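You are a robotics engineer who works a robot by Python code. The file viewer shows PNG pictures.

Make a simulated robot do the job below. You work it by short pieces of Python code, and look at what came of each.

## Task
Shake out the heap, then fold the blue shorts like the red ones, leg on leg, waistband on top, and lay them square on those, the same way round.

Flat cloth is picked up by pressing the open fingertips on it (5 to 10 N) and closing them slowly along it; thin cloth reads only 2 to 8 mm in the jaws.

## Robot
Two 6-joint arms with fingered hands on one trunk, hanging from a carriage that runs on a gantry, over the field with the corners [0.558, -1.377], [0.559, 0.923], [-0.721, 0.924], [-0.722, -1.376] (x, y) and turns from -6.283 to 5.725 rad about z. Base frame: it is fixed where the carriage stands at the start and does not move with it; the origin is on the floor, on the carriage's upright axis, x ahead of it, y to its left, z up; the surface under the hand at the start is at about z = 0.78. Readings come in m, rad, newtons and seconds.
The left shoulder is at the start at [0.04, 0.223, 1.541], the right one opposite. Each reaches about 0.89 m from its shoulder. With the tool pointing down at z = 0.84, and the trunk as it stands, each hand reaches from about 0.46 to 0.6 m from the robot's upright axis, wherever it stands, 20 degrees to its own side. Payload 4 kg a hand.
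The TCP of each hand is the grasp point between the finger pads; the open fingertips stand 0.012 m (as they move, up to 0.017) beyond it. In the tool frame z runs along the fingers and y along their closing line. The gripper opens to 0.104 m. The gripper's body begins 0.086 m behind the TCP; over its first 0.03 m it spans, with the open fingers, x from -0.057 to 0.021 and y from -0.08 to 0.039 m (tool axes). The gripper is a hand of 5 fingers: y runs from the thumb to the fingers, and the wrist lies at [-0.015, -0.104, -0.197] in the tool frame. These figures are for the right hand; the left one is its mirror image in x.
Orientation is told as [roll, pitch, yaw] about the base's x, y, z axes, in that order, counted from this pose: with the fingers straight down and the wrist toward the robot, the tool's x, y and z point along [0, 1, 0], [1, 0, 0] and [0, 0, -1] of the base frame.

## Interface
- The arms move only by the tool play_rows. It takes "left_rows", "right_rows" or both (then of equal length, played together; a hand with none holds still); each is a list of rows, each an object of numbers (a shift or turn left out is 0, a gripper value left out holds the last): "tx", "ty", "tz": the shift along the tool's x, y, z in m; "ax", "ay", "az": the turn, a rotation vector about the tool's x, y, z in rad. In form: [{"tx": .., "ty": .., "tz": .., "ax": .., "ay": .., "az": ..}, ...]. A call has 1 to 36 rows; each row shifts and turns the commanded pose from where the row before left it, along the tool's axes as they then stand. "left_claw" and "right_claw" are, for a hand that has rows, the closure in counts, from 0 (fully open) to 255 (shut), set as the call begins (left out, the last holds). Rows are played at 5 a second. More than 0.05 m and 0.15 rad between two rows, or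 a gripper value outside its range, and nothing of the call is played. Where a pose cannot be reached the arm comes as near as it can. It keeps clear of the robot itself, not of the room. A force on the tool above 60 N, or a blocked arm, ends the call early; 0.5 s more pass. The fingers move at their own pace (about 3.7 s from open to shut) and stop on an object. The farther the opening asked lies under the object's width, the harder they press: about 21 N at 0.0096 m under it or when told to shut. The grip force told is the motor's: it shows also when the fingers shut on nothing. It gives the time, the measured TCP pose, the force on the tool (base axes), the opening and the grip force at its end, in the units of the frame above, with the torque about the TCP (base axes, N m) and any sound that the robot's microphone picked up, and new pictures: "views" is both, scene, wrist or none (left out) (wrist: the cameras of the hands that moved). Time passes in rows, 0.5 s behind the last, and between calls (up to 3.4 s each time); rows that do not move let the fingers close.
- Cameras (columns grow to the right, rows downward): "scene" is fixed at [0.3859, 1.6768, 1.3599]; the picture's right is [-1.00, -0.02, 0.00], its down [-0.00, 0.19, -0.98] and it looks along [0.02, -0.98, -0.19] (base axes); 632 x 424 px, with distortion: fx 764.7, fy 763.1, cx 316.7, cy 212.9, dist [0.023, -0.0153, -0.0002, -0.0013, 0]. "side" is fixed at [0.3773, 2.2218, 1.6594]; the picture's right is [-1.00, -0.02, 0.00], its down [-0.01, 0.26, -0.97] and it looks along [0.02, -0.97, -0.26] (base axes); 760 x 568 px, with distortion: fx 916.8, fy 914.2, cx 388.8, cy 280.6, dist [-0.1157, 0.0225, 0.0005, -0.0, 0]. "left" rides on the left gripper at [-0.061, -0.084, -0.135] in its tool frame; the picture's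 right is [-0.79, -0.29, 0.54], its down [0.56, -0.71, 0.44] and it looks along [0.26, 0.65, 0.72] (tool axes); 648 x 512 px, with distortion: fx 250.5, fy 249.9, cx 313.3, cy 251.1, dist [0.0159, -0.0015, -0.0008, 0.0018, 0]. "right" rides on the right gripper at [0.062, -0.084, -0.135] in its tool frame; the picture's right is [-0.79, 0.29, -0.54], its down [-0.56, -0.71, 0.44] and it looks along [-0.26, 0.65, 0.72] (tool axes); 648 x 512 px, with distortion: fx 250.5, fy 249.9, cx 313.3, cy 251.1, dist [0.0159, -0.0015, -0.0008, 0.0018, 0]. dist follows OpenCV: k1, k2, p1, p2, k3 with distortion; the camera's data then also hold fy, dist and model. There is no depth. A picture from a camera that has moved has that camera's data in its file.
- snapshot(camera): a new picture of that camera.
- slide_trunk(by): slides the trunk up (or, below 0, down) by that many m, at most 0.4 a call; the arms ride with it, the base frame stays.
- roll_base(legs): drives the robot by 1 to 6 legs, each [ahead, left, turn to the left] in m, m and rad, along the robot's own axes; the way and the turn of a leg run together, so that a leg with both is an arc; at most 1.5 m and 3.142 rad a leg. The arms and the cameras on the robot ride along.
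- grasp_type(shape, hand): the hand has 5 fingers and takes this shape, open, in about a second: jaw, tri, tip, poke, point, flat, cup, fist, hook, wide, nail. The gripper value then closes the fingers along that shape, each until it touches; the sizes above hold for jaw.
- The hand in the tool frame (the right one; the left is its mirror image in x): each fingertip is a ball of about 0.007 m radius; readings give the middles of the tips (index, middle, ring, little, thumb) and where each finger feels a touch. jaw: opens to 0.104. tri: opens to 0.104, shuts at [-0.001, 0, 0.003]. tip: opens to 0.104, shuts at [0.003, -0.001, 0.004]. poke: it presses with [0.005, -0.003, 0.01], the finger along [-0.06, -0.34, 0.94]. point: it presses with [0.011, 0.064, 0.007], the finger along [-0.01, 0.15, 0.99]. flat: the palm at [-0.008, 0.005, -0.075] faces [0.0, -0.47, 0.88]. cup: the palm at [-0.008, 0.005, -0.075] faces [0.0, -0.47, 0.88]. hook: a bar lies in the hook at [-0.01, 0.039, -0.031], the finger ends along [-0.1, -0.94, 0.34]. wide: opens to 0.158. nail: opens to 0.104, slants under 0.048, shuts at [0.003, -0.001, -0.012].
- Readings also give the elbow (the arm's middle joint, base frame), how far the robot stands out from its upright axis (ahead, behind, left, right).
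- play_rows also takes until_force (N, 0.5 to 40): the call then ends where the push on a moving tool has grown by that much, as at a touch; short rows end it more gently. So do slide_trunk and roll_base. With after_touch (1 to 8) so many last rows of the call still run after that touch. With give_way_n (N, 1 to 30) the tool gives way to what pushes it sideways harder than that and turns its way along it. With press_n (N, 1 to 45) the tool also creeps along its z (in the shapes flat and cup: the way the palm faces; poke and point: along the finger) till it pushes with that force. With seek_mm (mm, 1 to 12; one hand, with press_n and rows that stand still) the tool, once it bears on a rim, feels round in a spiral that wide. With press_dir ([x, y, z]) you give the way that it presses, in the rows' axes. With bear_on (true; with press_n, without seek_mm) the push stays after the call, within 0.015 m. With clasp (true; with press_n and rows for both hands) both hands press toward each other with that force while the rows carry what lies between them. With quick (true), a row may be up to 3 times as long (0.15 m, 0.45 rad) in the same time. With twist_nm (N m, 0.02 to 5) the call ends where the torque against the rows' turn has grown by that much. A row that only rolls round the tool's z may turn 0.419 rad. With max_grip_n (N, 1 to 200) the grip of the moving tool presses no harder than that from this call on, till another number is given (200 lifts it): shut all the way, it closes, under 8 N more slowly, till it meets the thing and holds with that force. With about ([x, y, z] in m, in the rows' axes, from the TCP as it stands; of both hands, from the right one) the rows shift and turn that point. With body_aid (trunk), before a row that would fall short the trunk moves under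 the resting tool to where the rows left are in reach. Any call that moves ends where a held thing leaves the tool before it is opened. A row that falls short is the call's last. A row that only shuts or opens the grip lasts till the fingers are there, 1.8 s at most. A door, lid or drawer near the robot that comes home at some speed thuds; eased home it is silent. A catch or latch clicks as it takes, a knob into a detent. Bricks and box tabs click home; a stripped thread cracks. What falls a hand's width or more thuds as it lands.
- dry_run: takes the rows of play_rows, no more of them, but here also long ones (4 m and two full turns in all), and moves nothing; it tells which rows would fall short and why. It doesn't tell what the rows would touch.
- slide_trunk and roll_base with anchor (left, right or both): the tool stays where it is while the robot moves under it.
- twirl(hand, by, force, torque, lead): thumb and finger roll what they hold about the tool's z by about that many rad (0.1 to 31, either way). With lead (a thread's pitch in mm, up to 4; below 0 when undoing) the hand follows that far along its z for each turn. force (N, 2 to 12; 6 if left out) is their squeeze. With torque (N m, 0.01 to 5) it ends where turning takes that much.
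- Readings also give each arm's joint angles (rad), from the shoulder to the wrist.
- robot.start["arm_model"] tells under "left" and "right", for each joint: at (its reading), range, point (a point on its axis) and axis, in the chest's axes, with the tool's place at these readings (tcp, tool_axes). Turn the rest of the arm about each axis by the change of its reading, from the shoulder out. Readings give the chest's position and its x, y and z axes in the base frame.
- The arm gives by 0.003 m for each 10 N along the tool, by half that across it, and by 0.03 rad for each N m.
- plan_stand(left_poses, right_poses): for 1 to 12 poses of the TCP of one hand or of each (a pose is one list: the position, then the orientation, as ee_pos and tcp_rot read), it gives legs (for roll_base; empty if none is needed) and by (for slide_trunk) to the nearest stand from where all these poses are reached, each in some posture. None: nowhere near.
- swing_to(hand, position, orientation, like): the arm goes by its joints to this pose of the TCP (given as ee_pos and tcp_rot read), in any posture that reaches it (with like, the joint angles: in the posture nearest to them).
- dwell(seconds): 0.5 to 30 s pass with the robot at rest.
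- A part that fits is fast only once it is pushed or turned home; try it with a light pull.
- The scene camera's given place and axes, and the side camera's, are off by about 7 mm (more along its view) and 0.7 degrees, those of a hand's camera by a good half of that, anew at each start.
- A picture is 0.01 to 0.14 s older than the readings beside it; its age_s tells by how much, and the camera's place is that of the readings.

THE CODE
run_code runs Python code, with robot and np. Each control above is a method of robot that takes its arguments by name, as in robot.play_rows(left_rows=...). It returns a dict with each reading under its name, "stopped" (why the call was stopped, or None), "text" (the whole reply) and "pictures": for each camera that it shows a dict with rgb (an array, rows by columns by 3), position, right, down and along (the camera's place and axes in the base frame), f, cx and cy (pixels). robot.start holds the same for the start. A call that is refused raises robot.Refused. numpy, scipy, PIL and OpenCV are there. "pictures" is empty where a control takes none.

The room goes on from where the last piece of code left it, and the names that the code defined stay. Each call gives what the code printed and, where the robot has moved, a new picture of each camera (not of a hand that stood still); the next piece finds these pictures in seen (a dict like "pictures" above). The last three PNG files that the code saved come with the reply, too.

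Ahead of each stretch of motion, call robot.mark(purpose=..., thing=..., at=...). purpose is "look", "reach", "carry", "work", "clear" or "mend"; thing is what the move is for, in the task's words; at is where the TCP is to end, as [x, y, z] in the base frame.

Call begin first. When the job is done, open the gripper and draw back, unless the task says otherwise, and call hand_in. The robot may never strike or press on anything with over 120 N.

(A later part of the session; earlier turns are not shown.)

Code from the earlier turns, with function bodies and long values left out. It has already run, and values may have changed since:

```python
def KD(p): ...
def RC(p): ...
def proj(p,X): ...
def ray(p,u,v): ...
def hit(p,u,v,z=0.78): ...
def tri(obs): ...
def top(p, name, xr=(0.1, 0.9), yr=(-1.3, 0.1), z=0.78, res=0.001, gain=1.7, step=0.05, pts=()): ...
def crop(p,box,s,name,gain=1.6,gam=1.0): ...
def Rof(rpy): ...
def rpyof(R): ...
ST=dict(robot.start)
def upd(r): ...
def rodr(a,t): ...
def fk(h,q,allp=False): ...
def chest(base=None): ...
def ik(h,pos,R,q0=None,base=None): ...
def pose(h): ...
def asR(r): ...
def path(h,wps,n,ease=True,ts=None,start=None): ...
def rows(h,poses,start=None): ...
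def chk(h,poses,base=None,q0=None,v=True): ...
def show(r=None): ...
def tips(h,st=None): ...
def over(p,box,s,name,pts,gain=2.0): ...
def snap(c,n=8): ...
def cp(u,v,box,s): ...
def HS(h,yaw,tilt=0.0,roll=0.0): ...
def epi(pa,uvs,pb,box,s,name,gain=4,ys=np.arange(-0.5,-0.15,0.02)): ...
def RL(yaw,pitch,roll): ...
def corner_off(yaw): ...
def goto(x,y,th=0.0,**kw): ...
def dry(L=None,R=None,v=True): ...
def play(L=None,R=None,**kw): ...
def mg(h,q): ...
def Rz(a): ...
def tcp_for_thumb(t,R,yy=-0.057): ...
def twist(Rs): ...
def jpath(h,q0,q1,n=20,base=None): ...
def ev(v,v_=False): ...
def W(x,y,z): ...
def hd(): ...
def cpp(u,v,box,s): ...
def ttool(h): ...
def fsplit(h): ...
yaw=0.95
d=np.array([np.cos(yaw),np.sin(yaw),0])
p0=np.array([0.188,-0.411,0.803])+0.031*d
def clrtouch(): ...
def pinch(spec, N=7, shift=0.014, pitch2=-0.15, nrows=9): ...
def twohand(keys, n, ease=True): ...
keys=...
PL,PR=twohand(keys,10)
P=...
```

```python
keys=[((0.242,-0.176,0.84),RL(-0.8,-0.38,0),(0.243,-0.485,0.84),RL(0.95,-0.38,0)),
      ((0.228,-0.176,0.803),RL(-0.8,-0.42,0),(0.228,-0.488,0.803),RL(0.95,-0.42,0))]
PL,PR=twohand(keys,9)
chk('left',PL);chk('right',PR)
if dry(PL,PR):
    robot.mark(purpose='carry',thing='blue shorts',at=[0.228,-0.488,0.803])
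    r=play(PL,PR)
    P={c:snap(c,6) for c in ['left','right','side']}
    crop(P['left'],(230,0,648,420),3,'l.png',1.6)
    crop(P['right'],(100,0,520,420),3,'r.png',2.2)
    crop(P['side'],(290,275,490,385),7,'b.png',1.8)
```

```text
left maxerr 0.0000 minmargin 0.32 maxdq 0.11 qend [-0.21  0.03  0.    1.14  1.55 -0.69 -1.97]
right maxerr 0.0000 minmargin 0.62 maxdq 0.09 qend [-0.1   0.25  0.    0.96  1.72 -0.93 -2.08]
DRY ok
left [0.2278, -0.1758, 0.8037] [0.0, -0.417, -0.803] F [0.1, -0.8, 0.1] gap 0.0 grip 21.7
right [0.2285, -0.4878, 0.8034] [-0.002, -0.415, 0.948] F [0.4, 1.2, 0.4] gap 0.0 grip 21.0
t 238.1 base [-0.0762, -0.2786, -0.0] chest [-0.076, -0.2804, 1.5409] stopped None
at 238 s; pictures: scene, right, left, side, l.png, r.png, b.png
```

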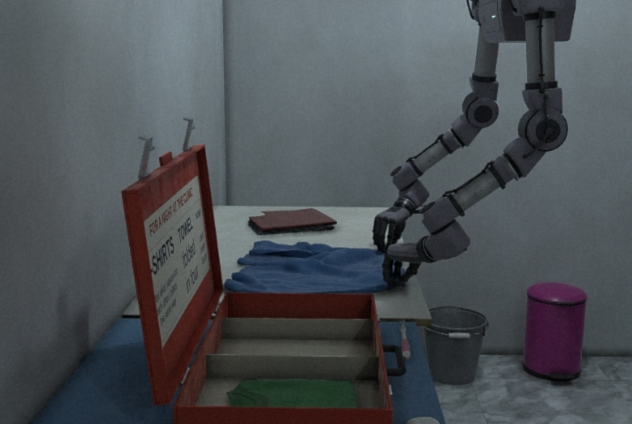

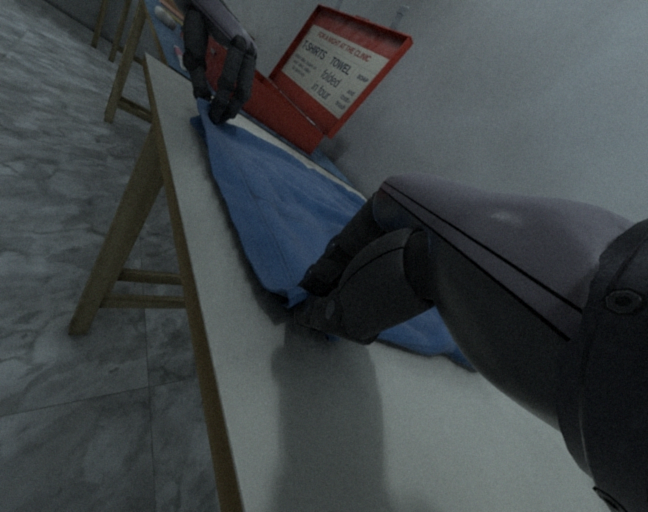

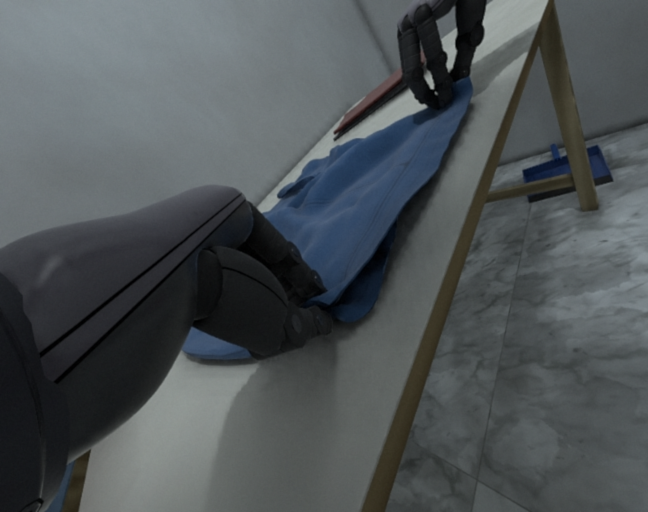

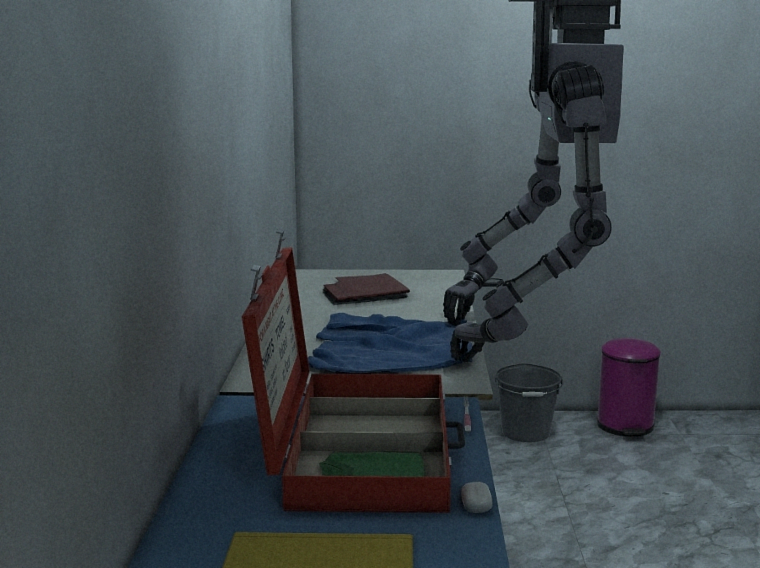

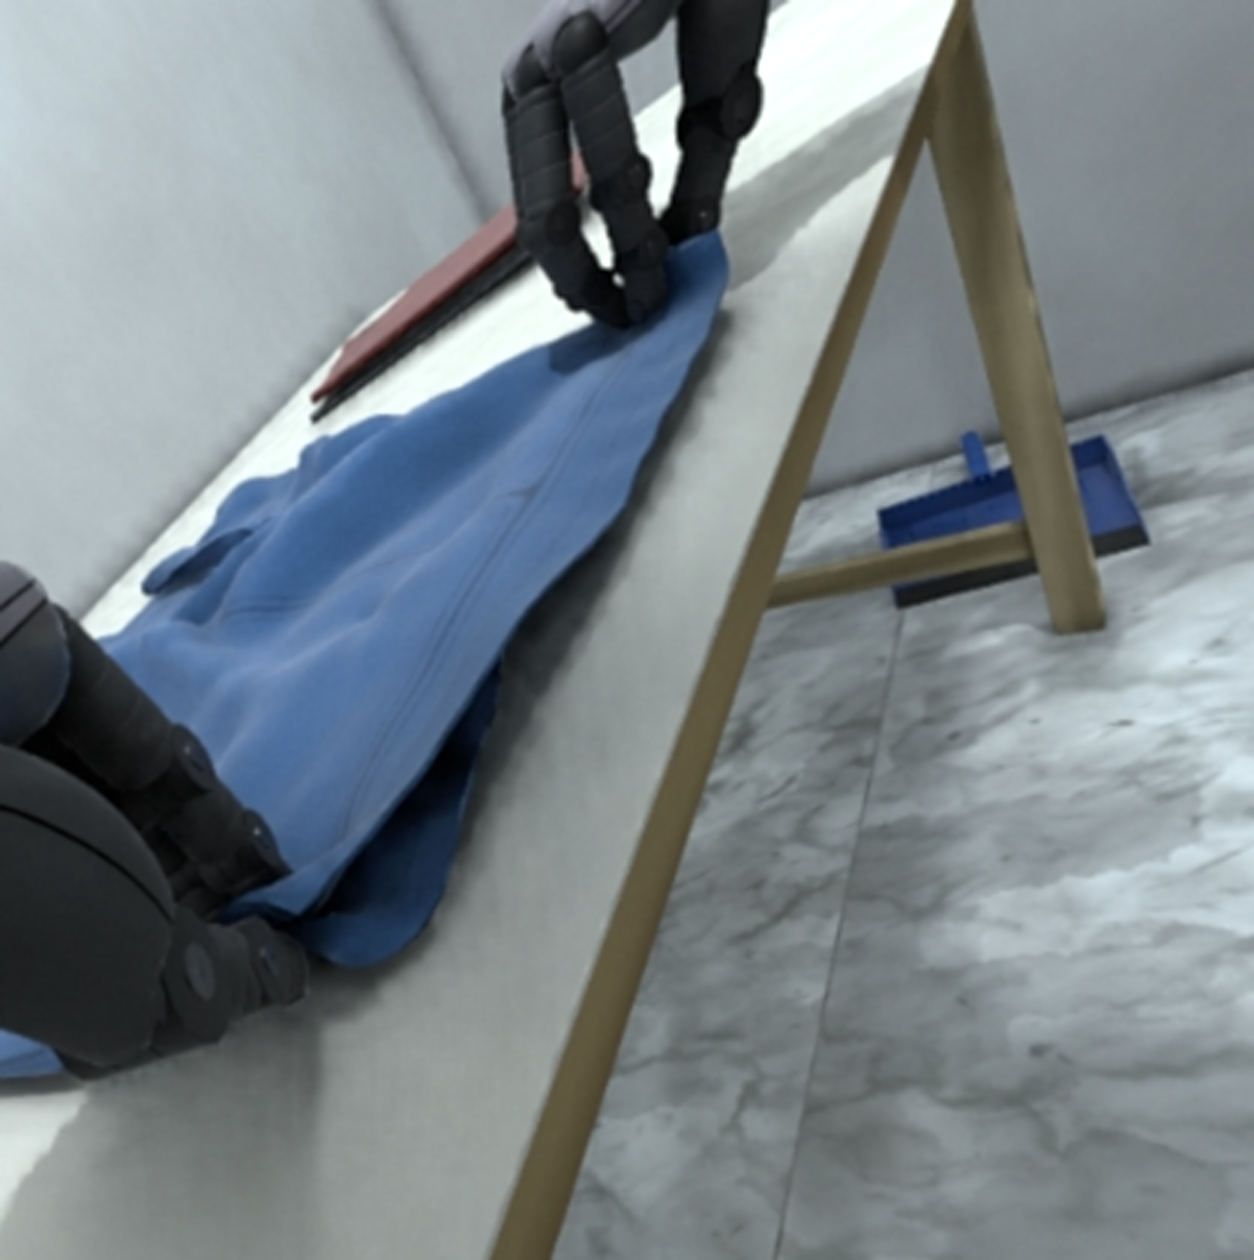

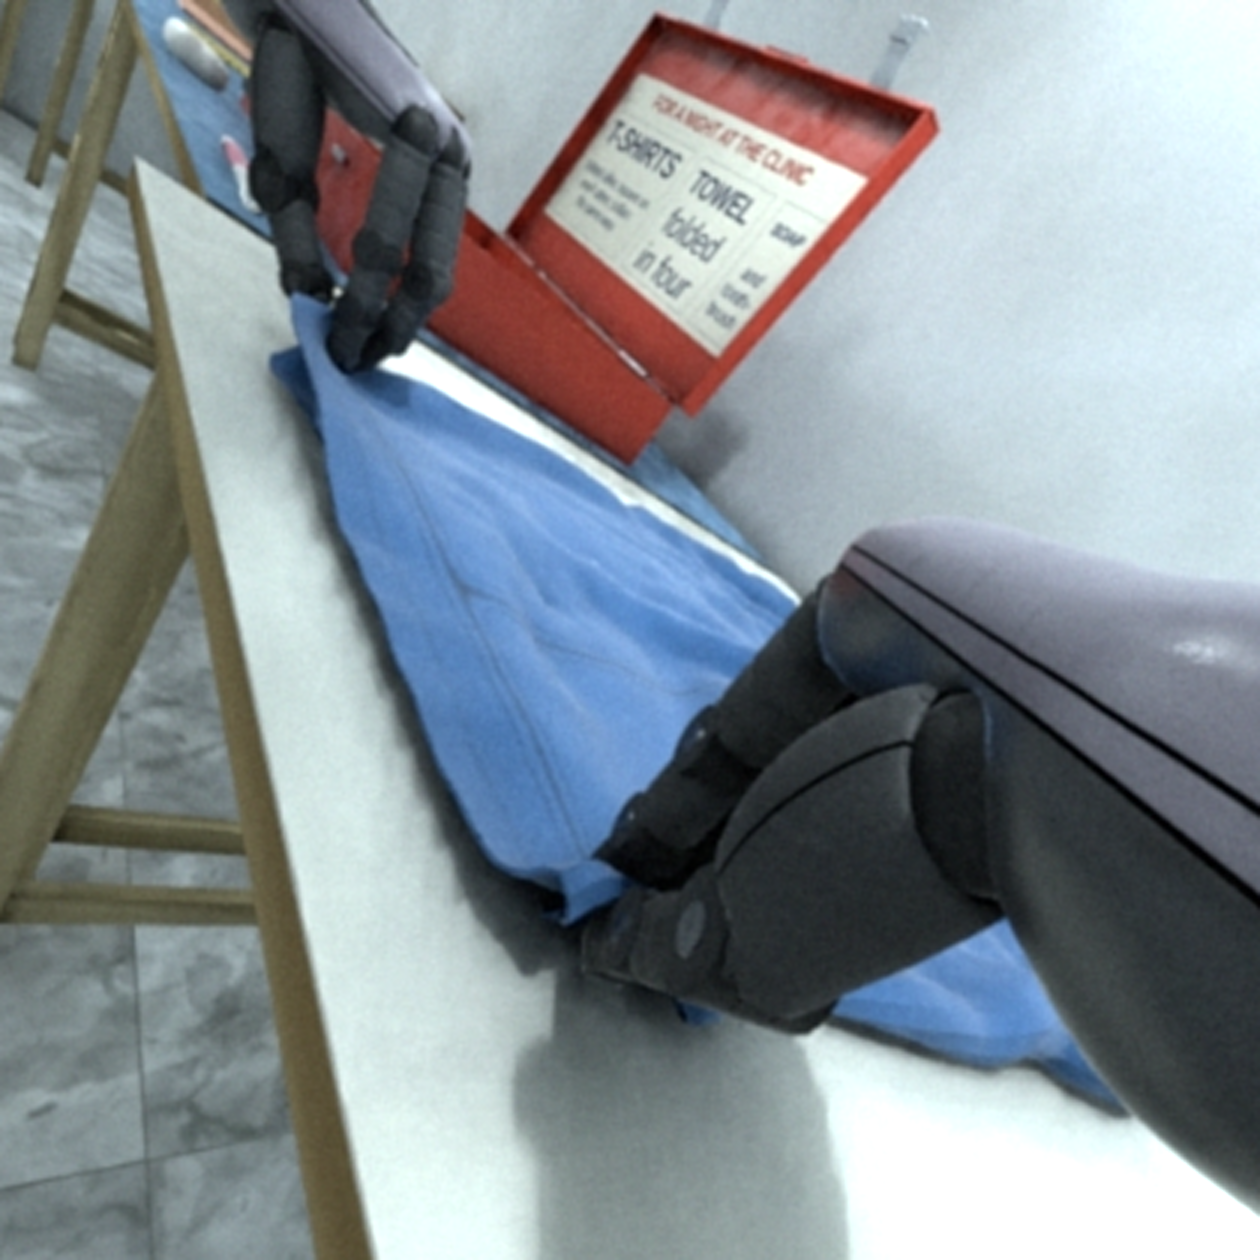

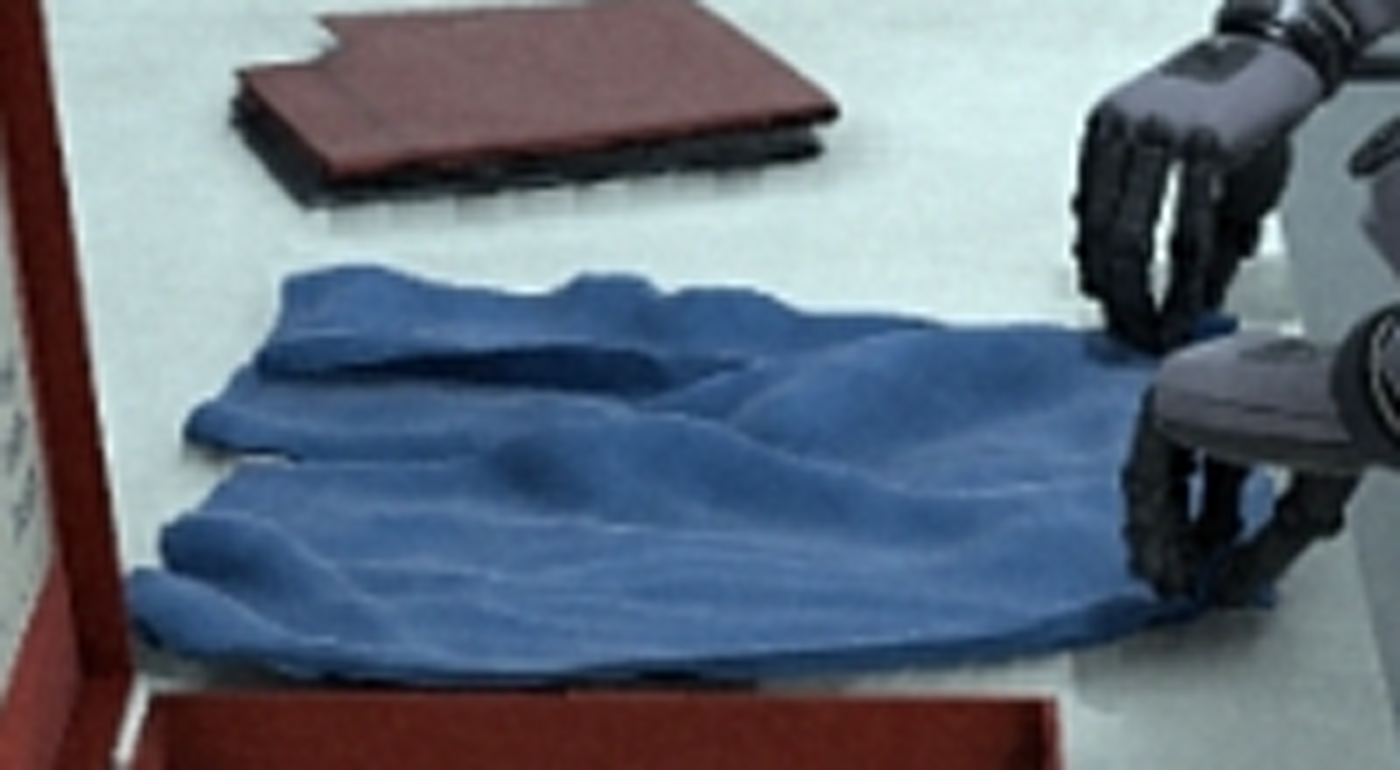

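```python
wl=[((0.223,-0.171,0.810),RL(-0.8,-0.42,0)),((0.211,-0.157,0.820),RL(-0.8,-0.38,0)),((0.215,-0.145,0.88),RL(-0.7,-0.25,0)),((0.34,-0.06,1.0),RL(-0.4,0.0,0))]
wr=[((0.224,-0.494,0.810),RL(0.95,-0.42,0)),((0.214,-0.509,0.820),RL(0.95,-0.38,0)),((0.218,-0.51,0.88),RL(0.85,-0.25,0)),((0.29,-0.46,0.98),RL(0.5,0.0,0))]
ts=[0,0.29,0.45,0.65,1.0]
PL=path('left',wl,21,ease=False,ts=ts);PR=path('right',wr,21,ease=False,ts=ts)
chk('left',PL);chk('right',PR)
if dry(PL,PR):
    robot.mark(purpose='clear',thing='blue shorts',at=[0.29,-0.46,0.98])
    r=play(PL,PR,left_claw=140,right_claw=140)
    P={c:snap(c,8) for c in ['scene','side','left','right']};P2=P
    crop(P['side'],(290,275,490,385),7,'b.png',1.8)
    top(P['left'],'tl.png',(0.1,0.8),(-0.8,0.05),0.788,0.001,1.5,0.05)
    top(P['right'],'tr.png',(0.1,0.8),(-0.8,0.05),0.788,0.001,1.8,0.05)
```

```text
left maxerr 0.0000 minmargin 0.30 maxdq 0.15 qend [-0.16 -0.03  0.    1.89  0.24 -1.13 -0.45]
right maxerr 0.0000 minmargin 0.26 maxdq 0.15 qend [-0.29 -0.15  0.    1.94  0.22 -1.1  -0.62]
DRY ok
left [0.3399, -0.0588, 0.9985] [-0.009, -0.004, -0.398] F [0.0, 0.1, -0.3] gap 0.0465 grip 0.0
right [0.2888, -0.46, 0.9797] [0.005, -0.004, 0.503] F [-0.2, 0.1, -0.3] gap 0.046 grip 0.1
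t 242.8 base [-0.0763, -0.2787, -0.0] chest [-0.0762, -0.2805, 1.5409] stopped None
at 243 s; pictures: scene, right, left, side, b.png, tl.png, tr.png
```

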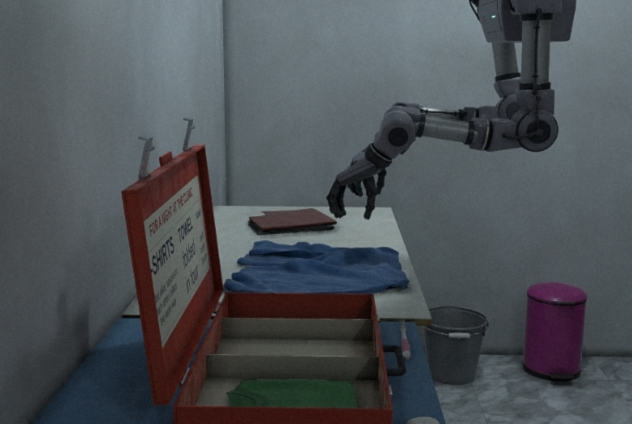

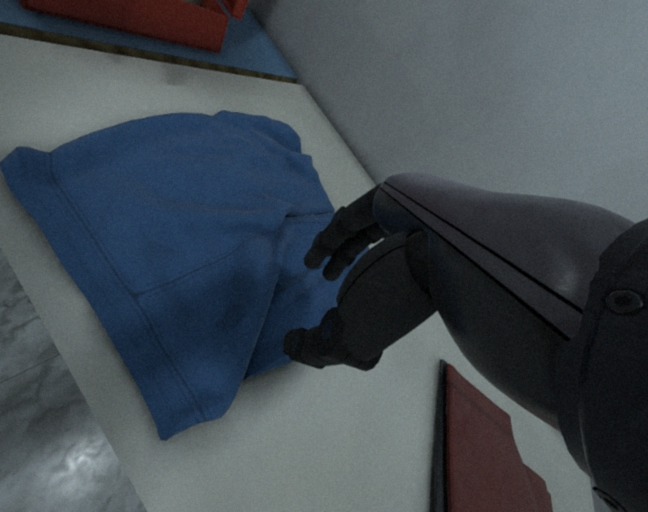

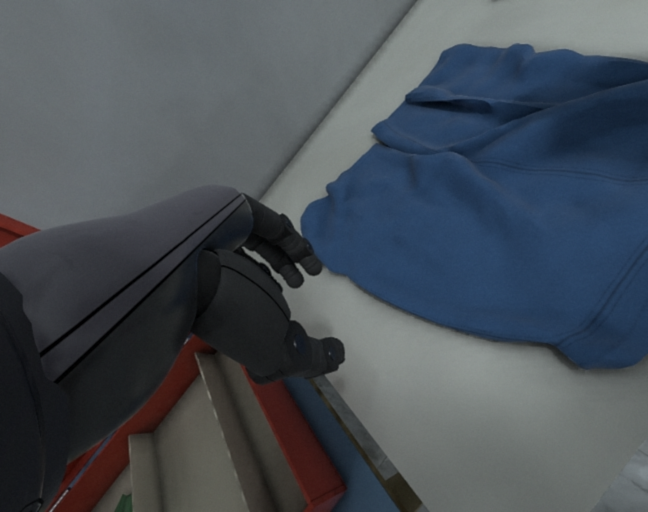

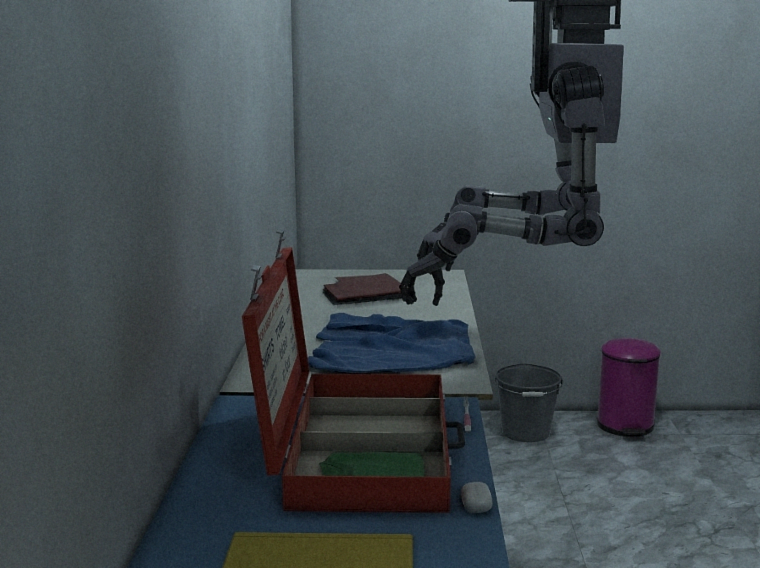

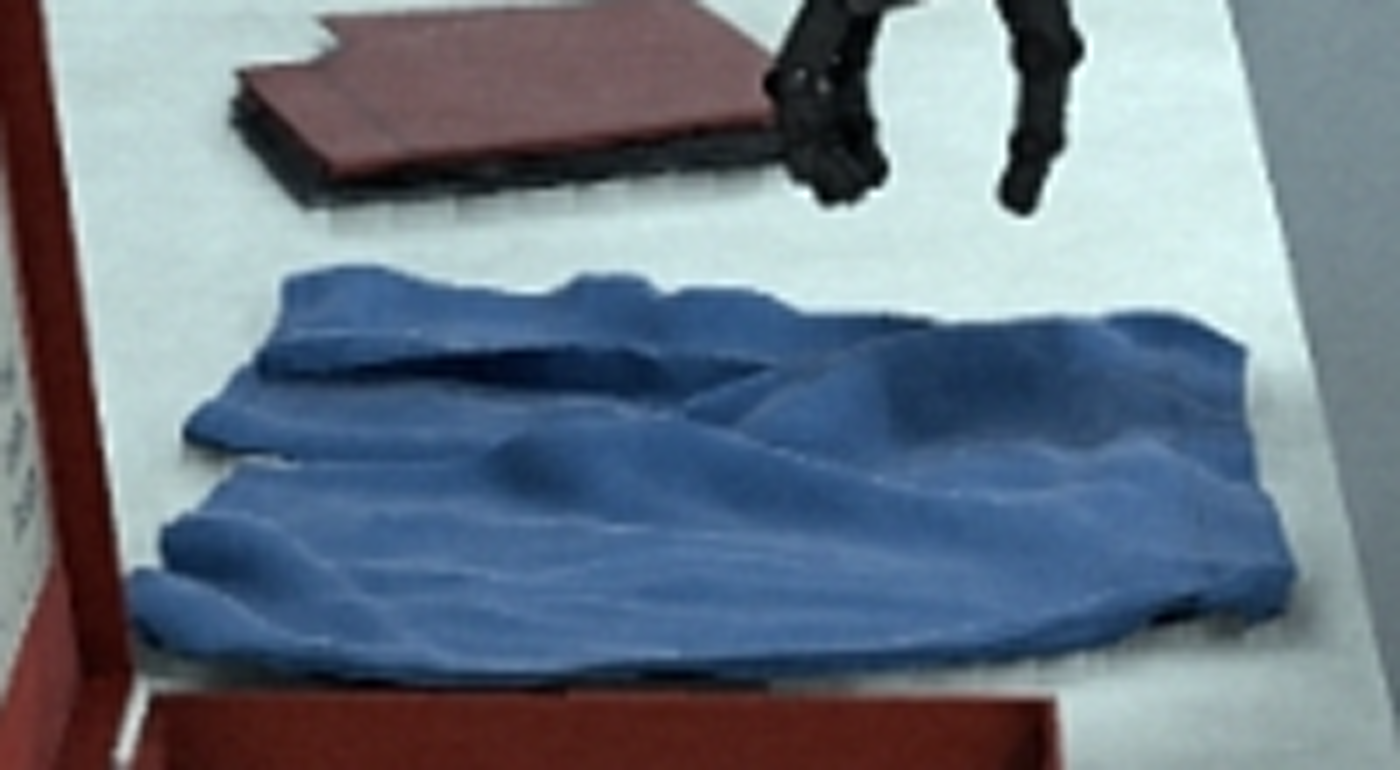

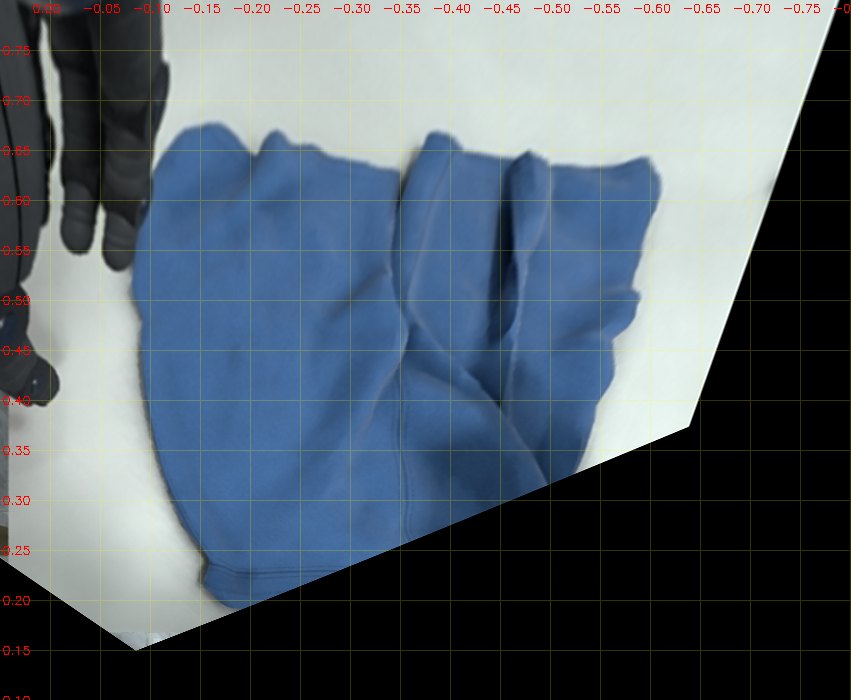

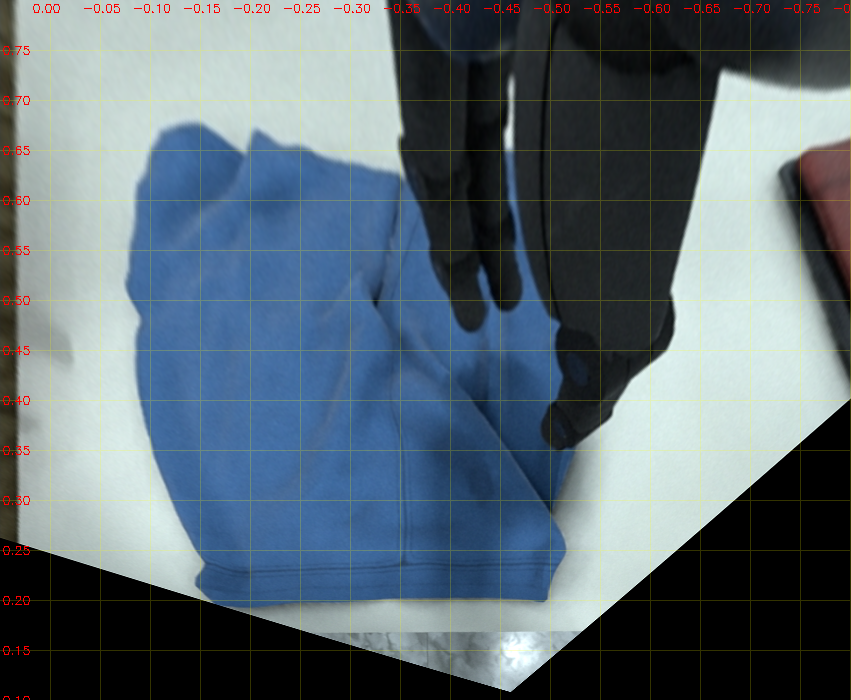

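```python
def legto(x,y,th):
    bx,by,bt=ST['robot x, y, heading']
    dth=th-bt
    d=np.array([[np.cos(bt),np.sin(bt)],[-np.sin(bt),np.cos(bt)]])@np.array([x-bx,y-by])
    if abs(dth)<1e-4: return [d[0],d[1],dth]
    s=np.sin(dth)/dth;c=(1-np.cos(dth))/dth
    v=np.linalg.solve(np.array([[s,-c],[c,s]]),d)
    return [v[0],v[1],dth]
print(legto(0.47,-1.0,np.pi/2))
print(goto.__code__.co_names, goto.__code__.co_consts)
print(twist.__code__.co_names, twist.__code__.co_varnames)
```

```text
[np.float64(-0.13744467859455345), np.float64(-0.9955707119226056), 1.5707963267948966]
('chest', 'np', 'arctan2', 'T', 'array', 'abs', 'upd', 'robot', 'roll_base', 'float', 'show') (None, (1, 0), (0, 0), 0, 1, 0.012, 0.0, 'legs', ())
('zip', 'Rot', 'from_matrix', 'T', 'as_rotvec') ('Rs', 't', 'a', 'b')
at 243 s; pictures: none, as the robot has not moved
```

```python
L=np.array(legto(0.47,-1.0,np.pi/2))/2
robot.mark(purpose='reach',thing='blue shorts right leg',at=[0.65,-0.635,0.98])
r=robot.roll_base(legs=[[float(v) for v in L]]);upd(r);show()
bx,by,bt=ST['robot x, y, heading']
th=L[2];s=np.sin(th)/th;c=(1-np.cos(th))/th
print('twist pred',np.array([-0.0763,-0.2787])+np.array([[s,-c],[c,s]])@L[:2],'disp pred',np.array([-0.0763,-0.2787])+L[:2])
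P={c:snap(c,8) for c in ['left','right']};P3=P
crop(P['left'],(230,0,648,420),3,'l.png',1.6)
crop(P['right'],(0,0,420,420),3,'r.png',2.2)
```

```text
left [0.186, -0.3044, 0.9983] [-0.009, -0.005, 0.387] F [-0.3, 0.1, -0.5] gap 0.0465 grip 0.0
right [0.4344, -0.6234, 0.9797] [0.004, -0.005, 1.29] F [-0.1, -0.1, -0.1] gap 0.046 grip 0.1
t 246.0 base [0.0492, -0.7578, 0.789] chest [0.0495, -0.7553, 1.5409] stopped None
twist pred [ 0.047 -0.752] disp pred [-0.145 -0.776]
at 246 s; pictures: scene, right, left, side, l.png, r.png
```

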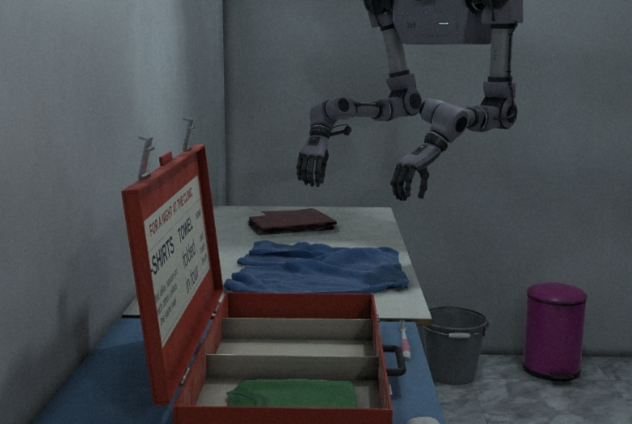

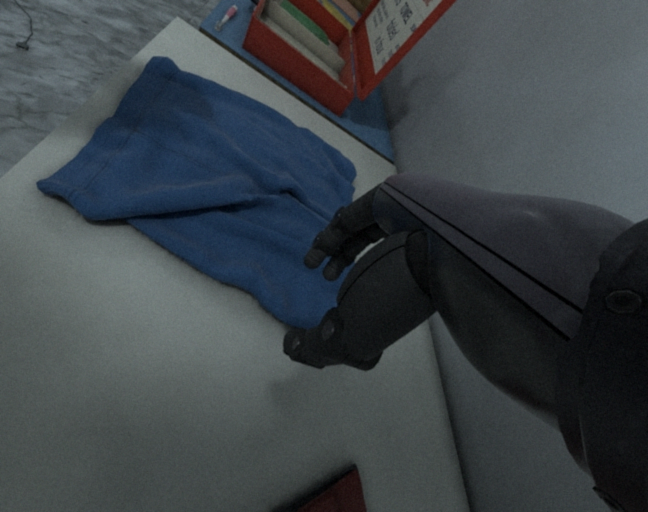

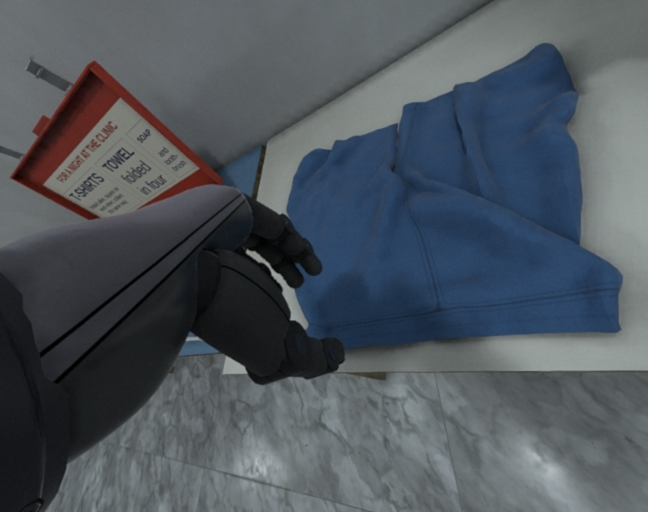

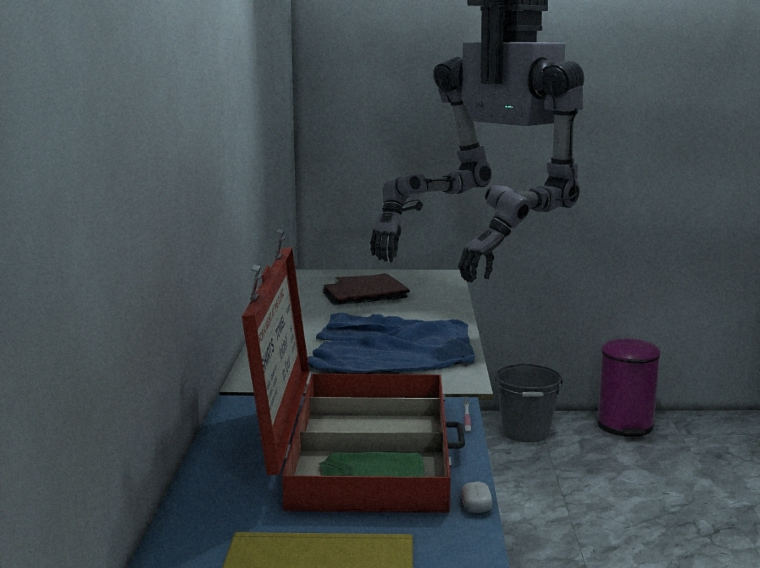

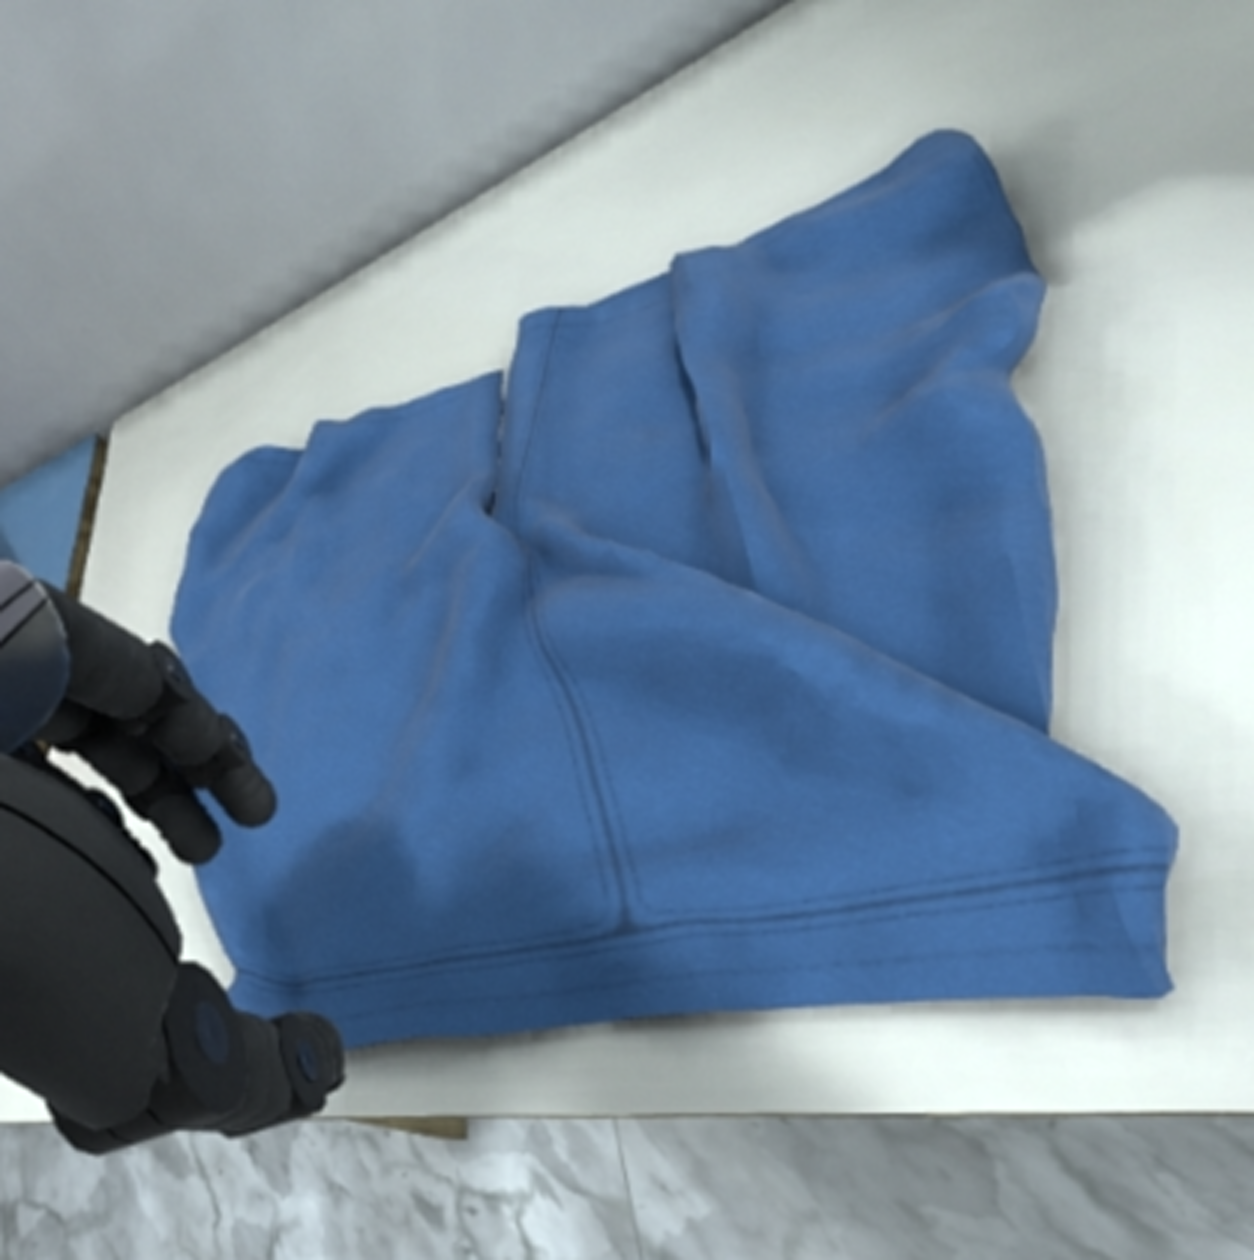

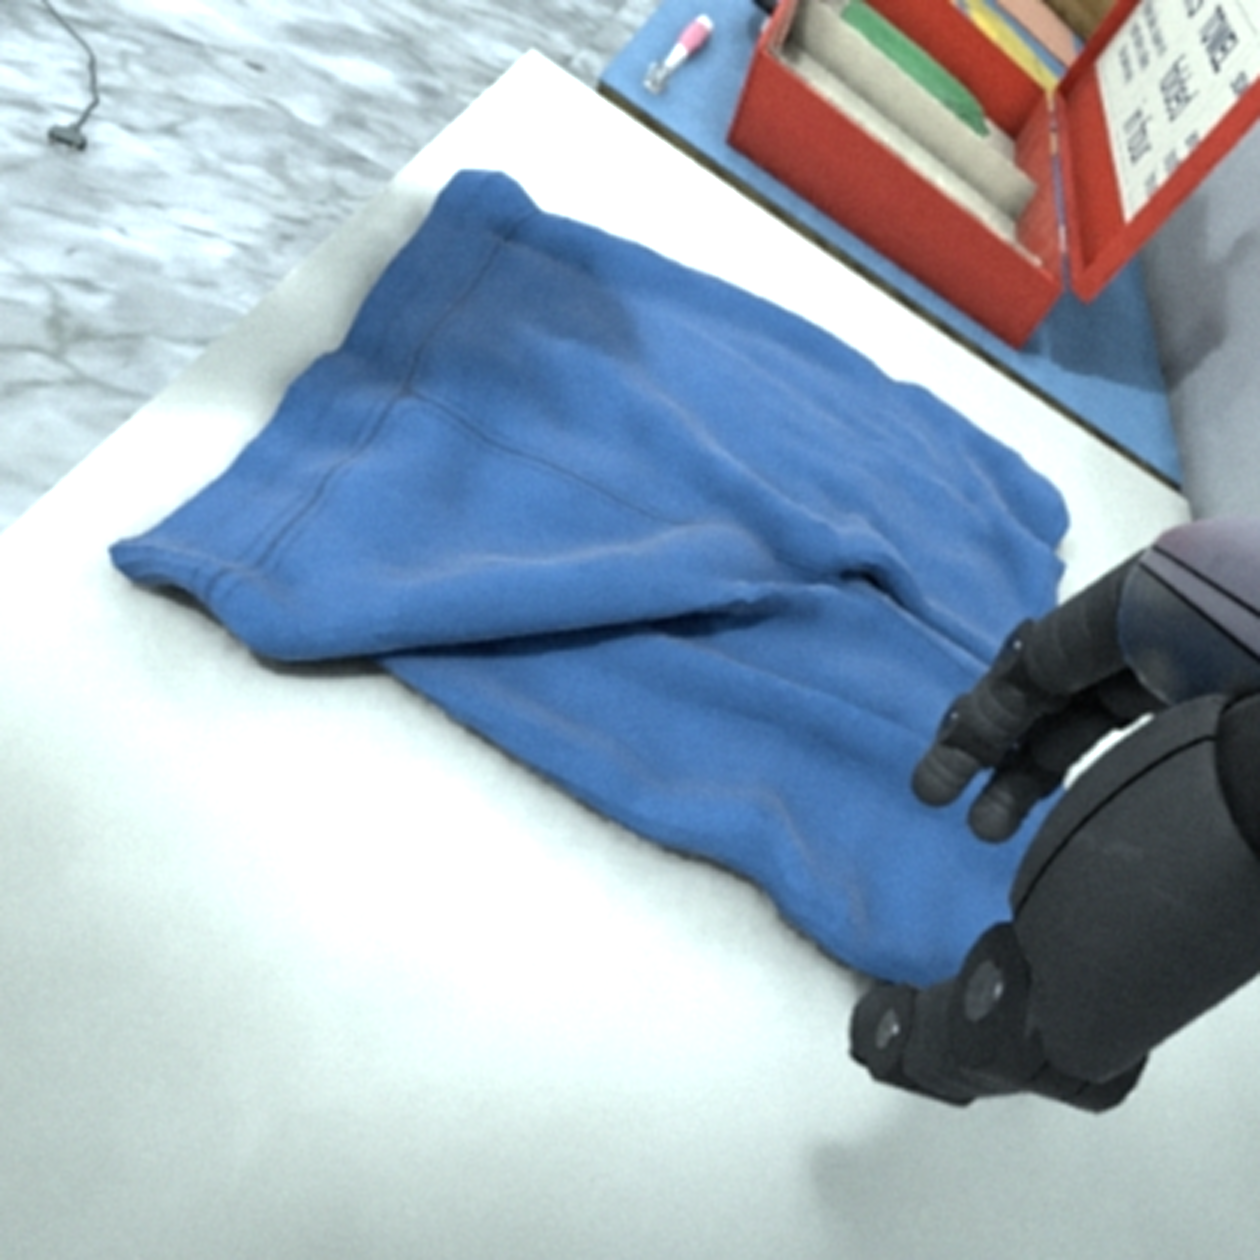

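```python
def drive(x,y,th,**kw):
    L=legto(x,y,th)
    if abs(L[2])<0.01: L[2]=0.0
    r=robot.roll_base(legs=[[float(v) for v in L]],**kw);upd(r);show();return r
r=drive(0.46,-0.97,np.pi/2)
print(ST['stands out'])
P={c:snap(c,8) for c in ['left','right','side']};P4=P
top(P['left'],'tl.png',(0.1,0.8),(-0.8,0.05),0.788,0.001,1.5,0.05)
crop(P['right'],(100,100,480,480),3.3,'r.png',2.0)
crop(P['left'],(300,0,648,400),3.2,'l.png',1.6)
```

```text
left [0.2521, -0.5554, 0.9983] [-0.009, -0.005, 1.161] F [-0.1, 0.0, -0.5] gap 0.0465 grip 0.1
right [0.6526, -0.6102, 0.9797] [0.003, -0.005, 2.063] F [0.0, 0.0, -0.3] gap 0.046 grip 0.0
t 249.1 base [0.4691, -0.9723, 1.56] chest [0.4691, -0.9734, 1.5409] stopped None
[0.49, 0.09, 0.32, 0.29]
at 249 s; pictures: scene, right, left, side, tl.png, r.png, l.png
```

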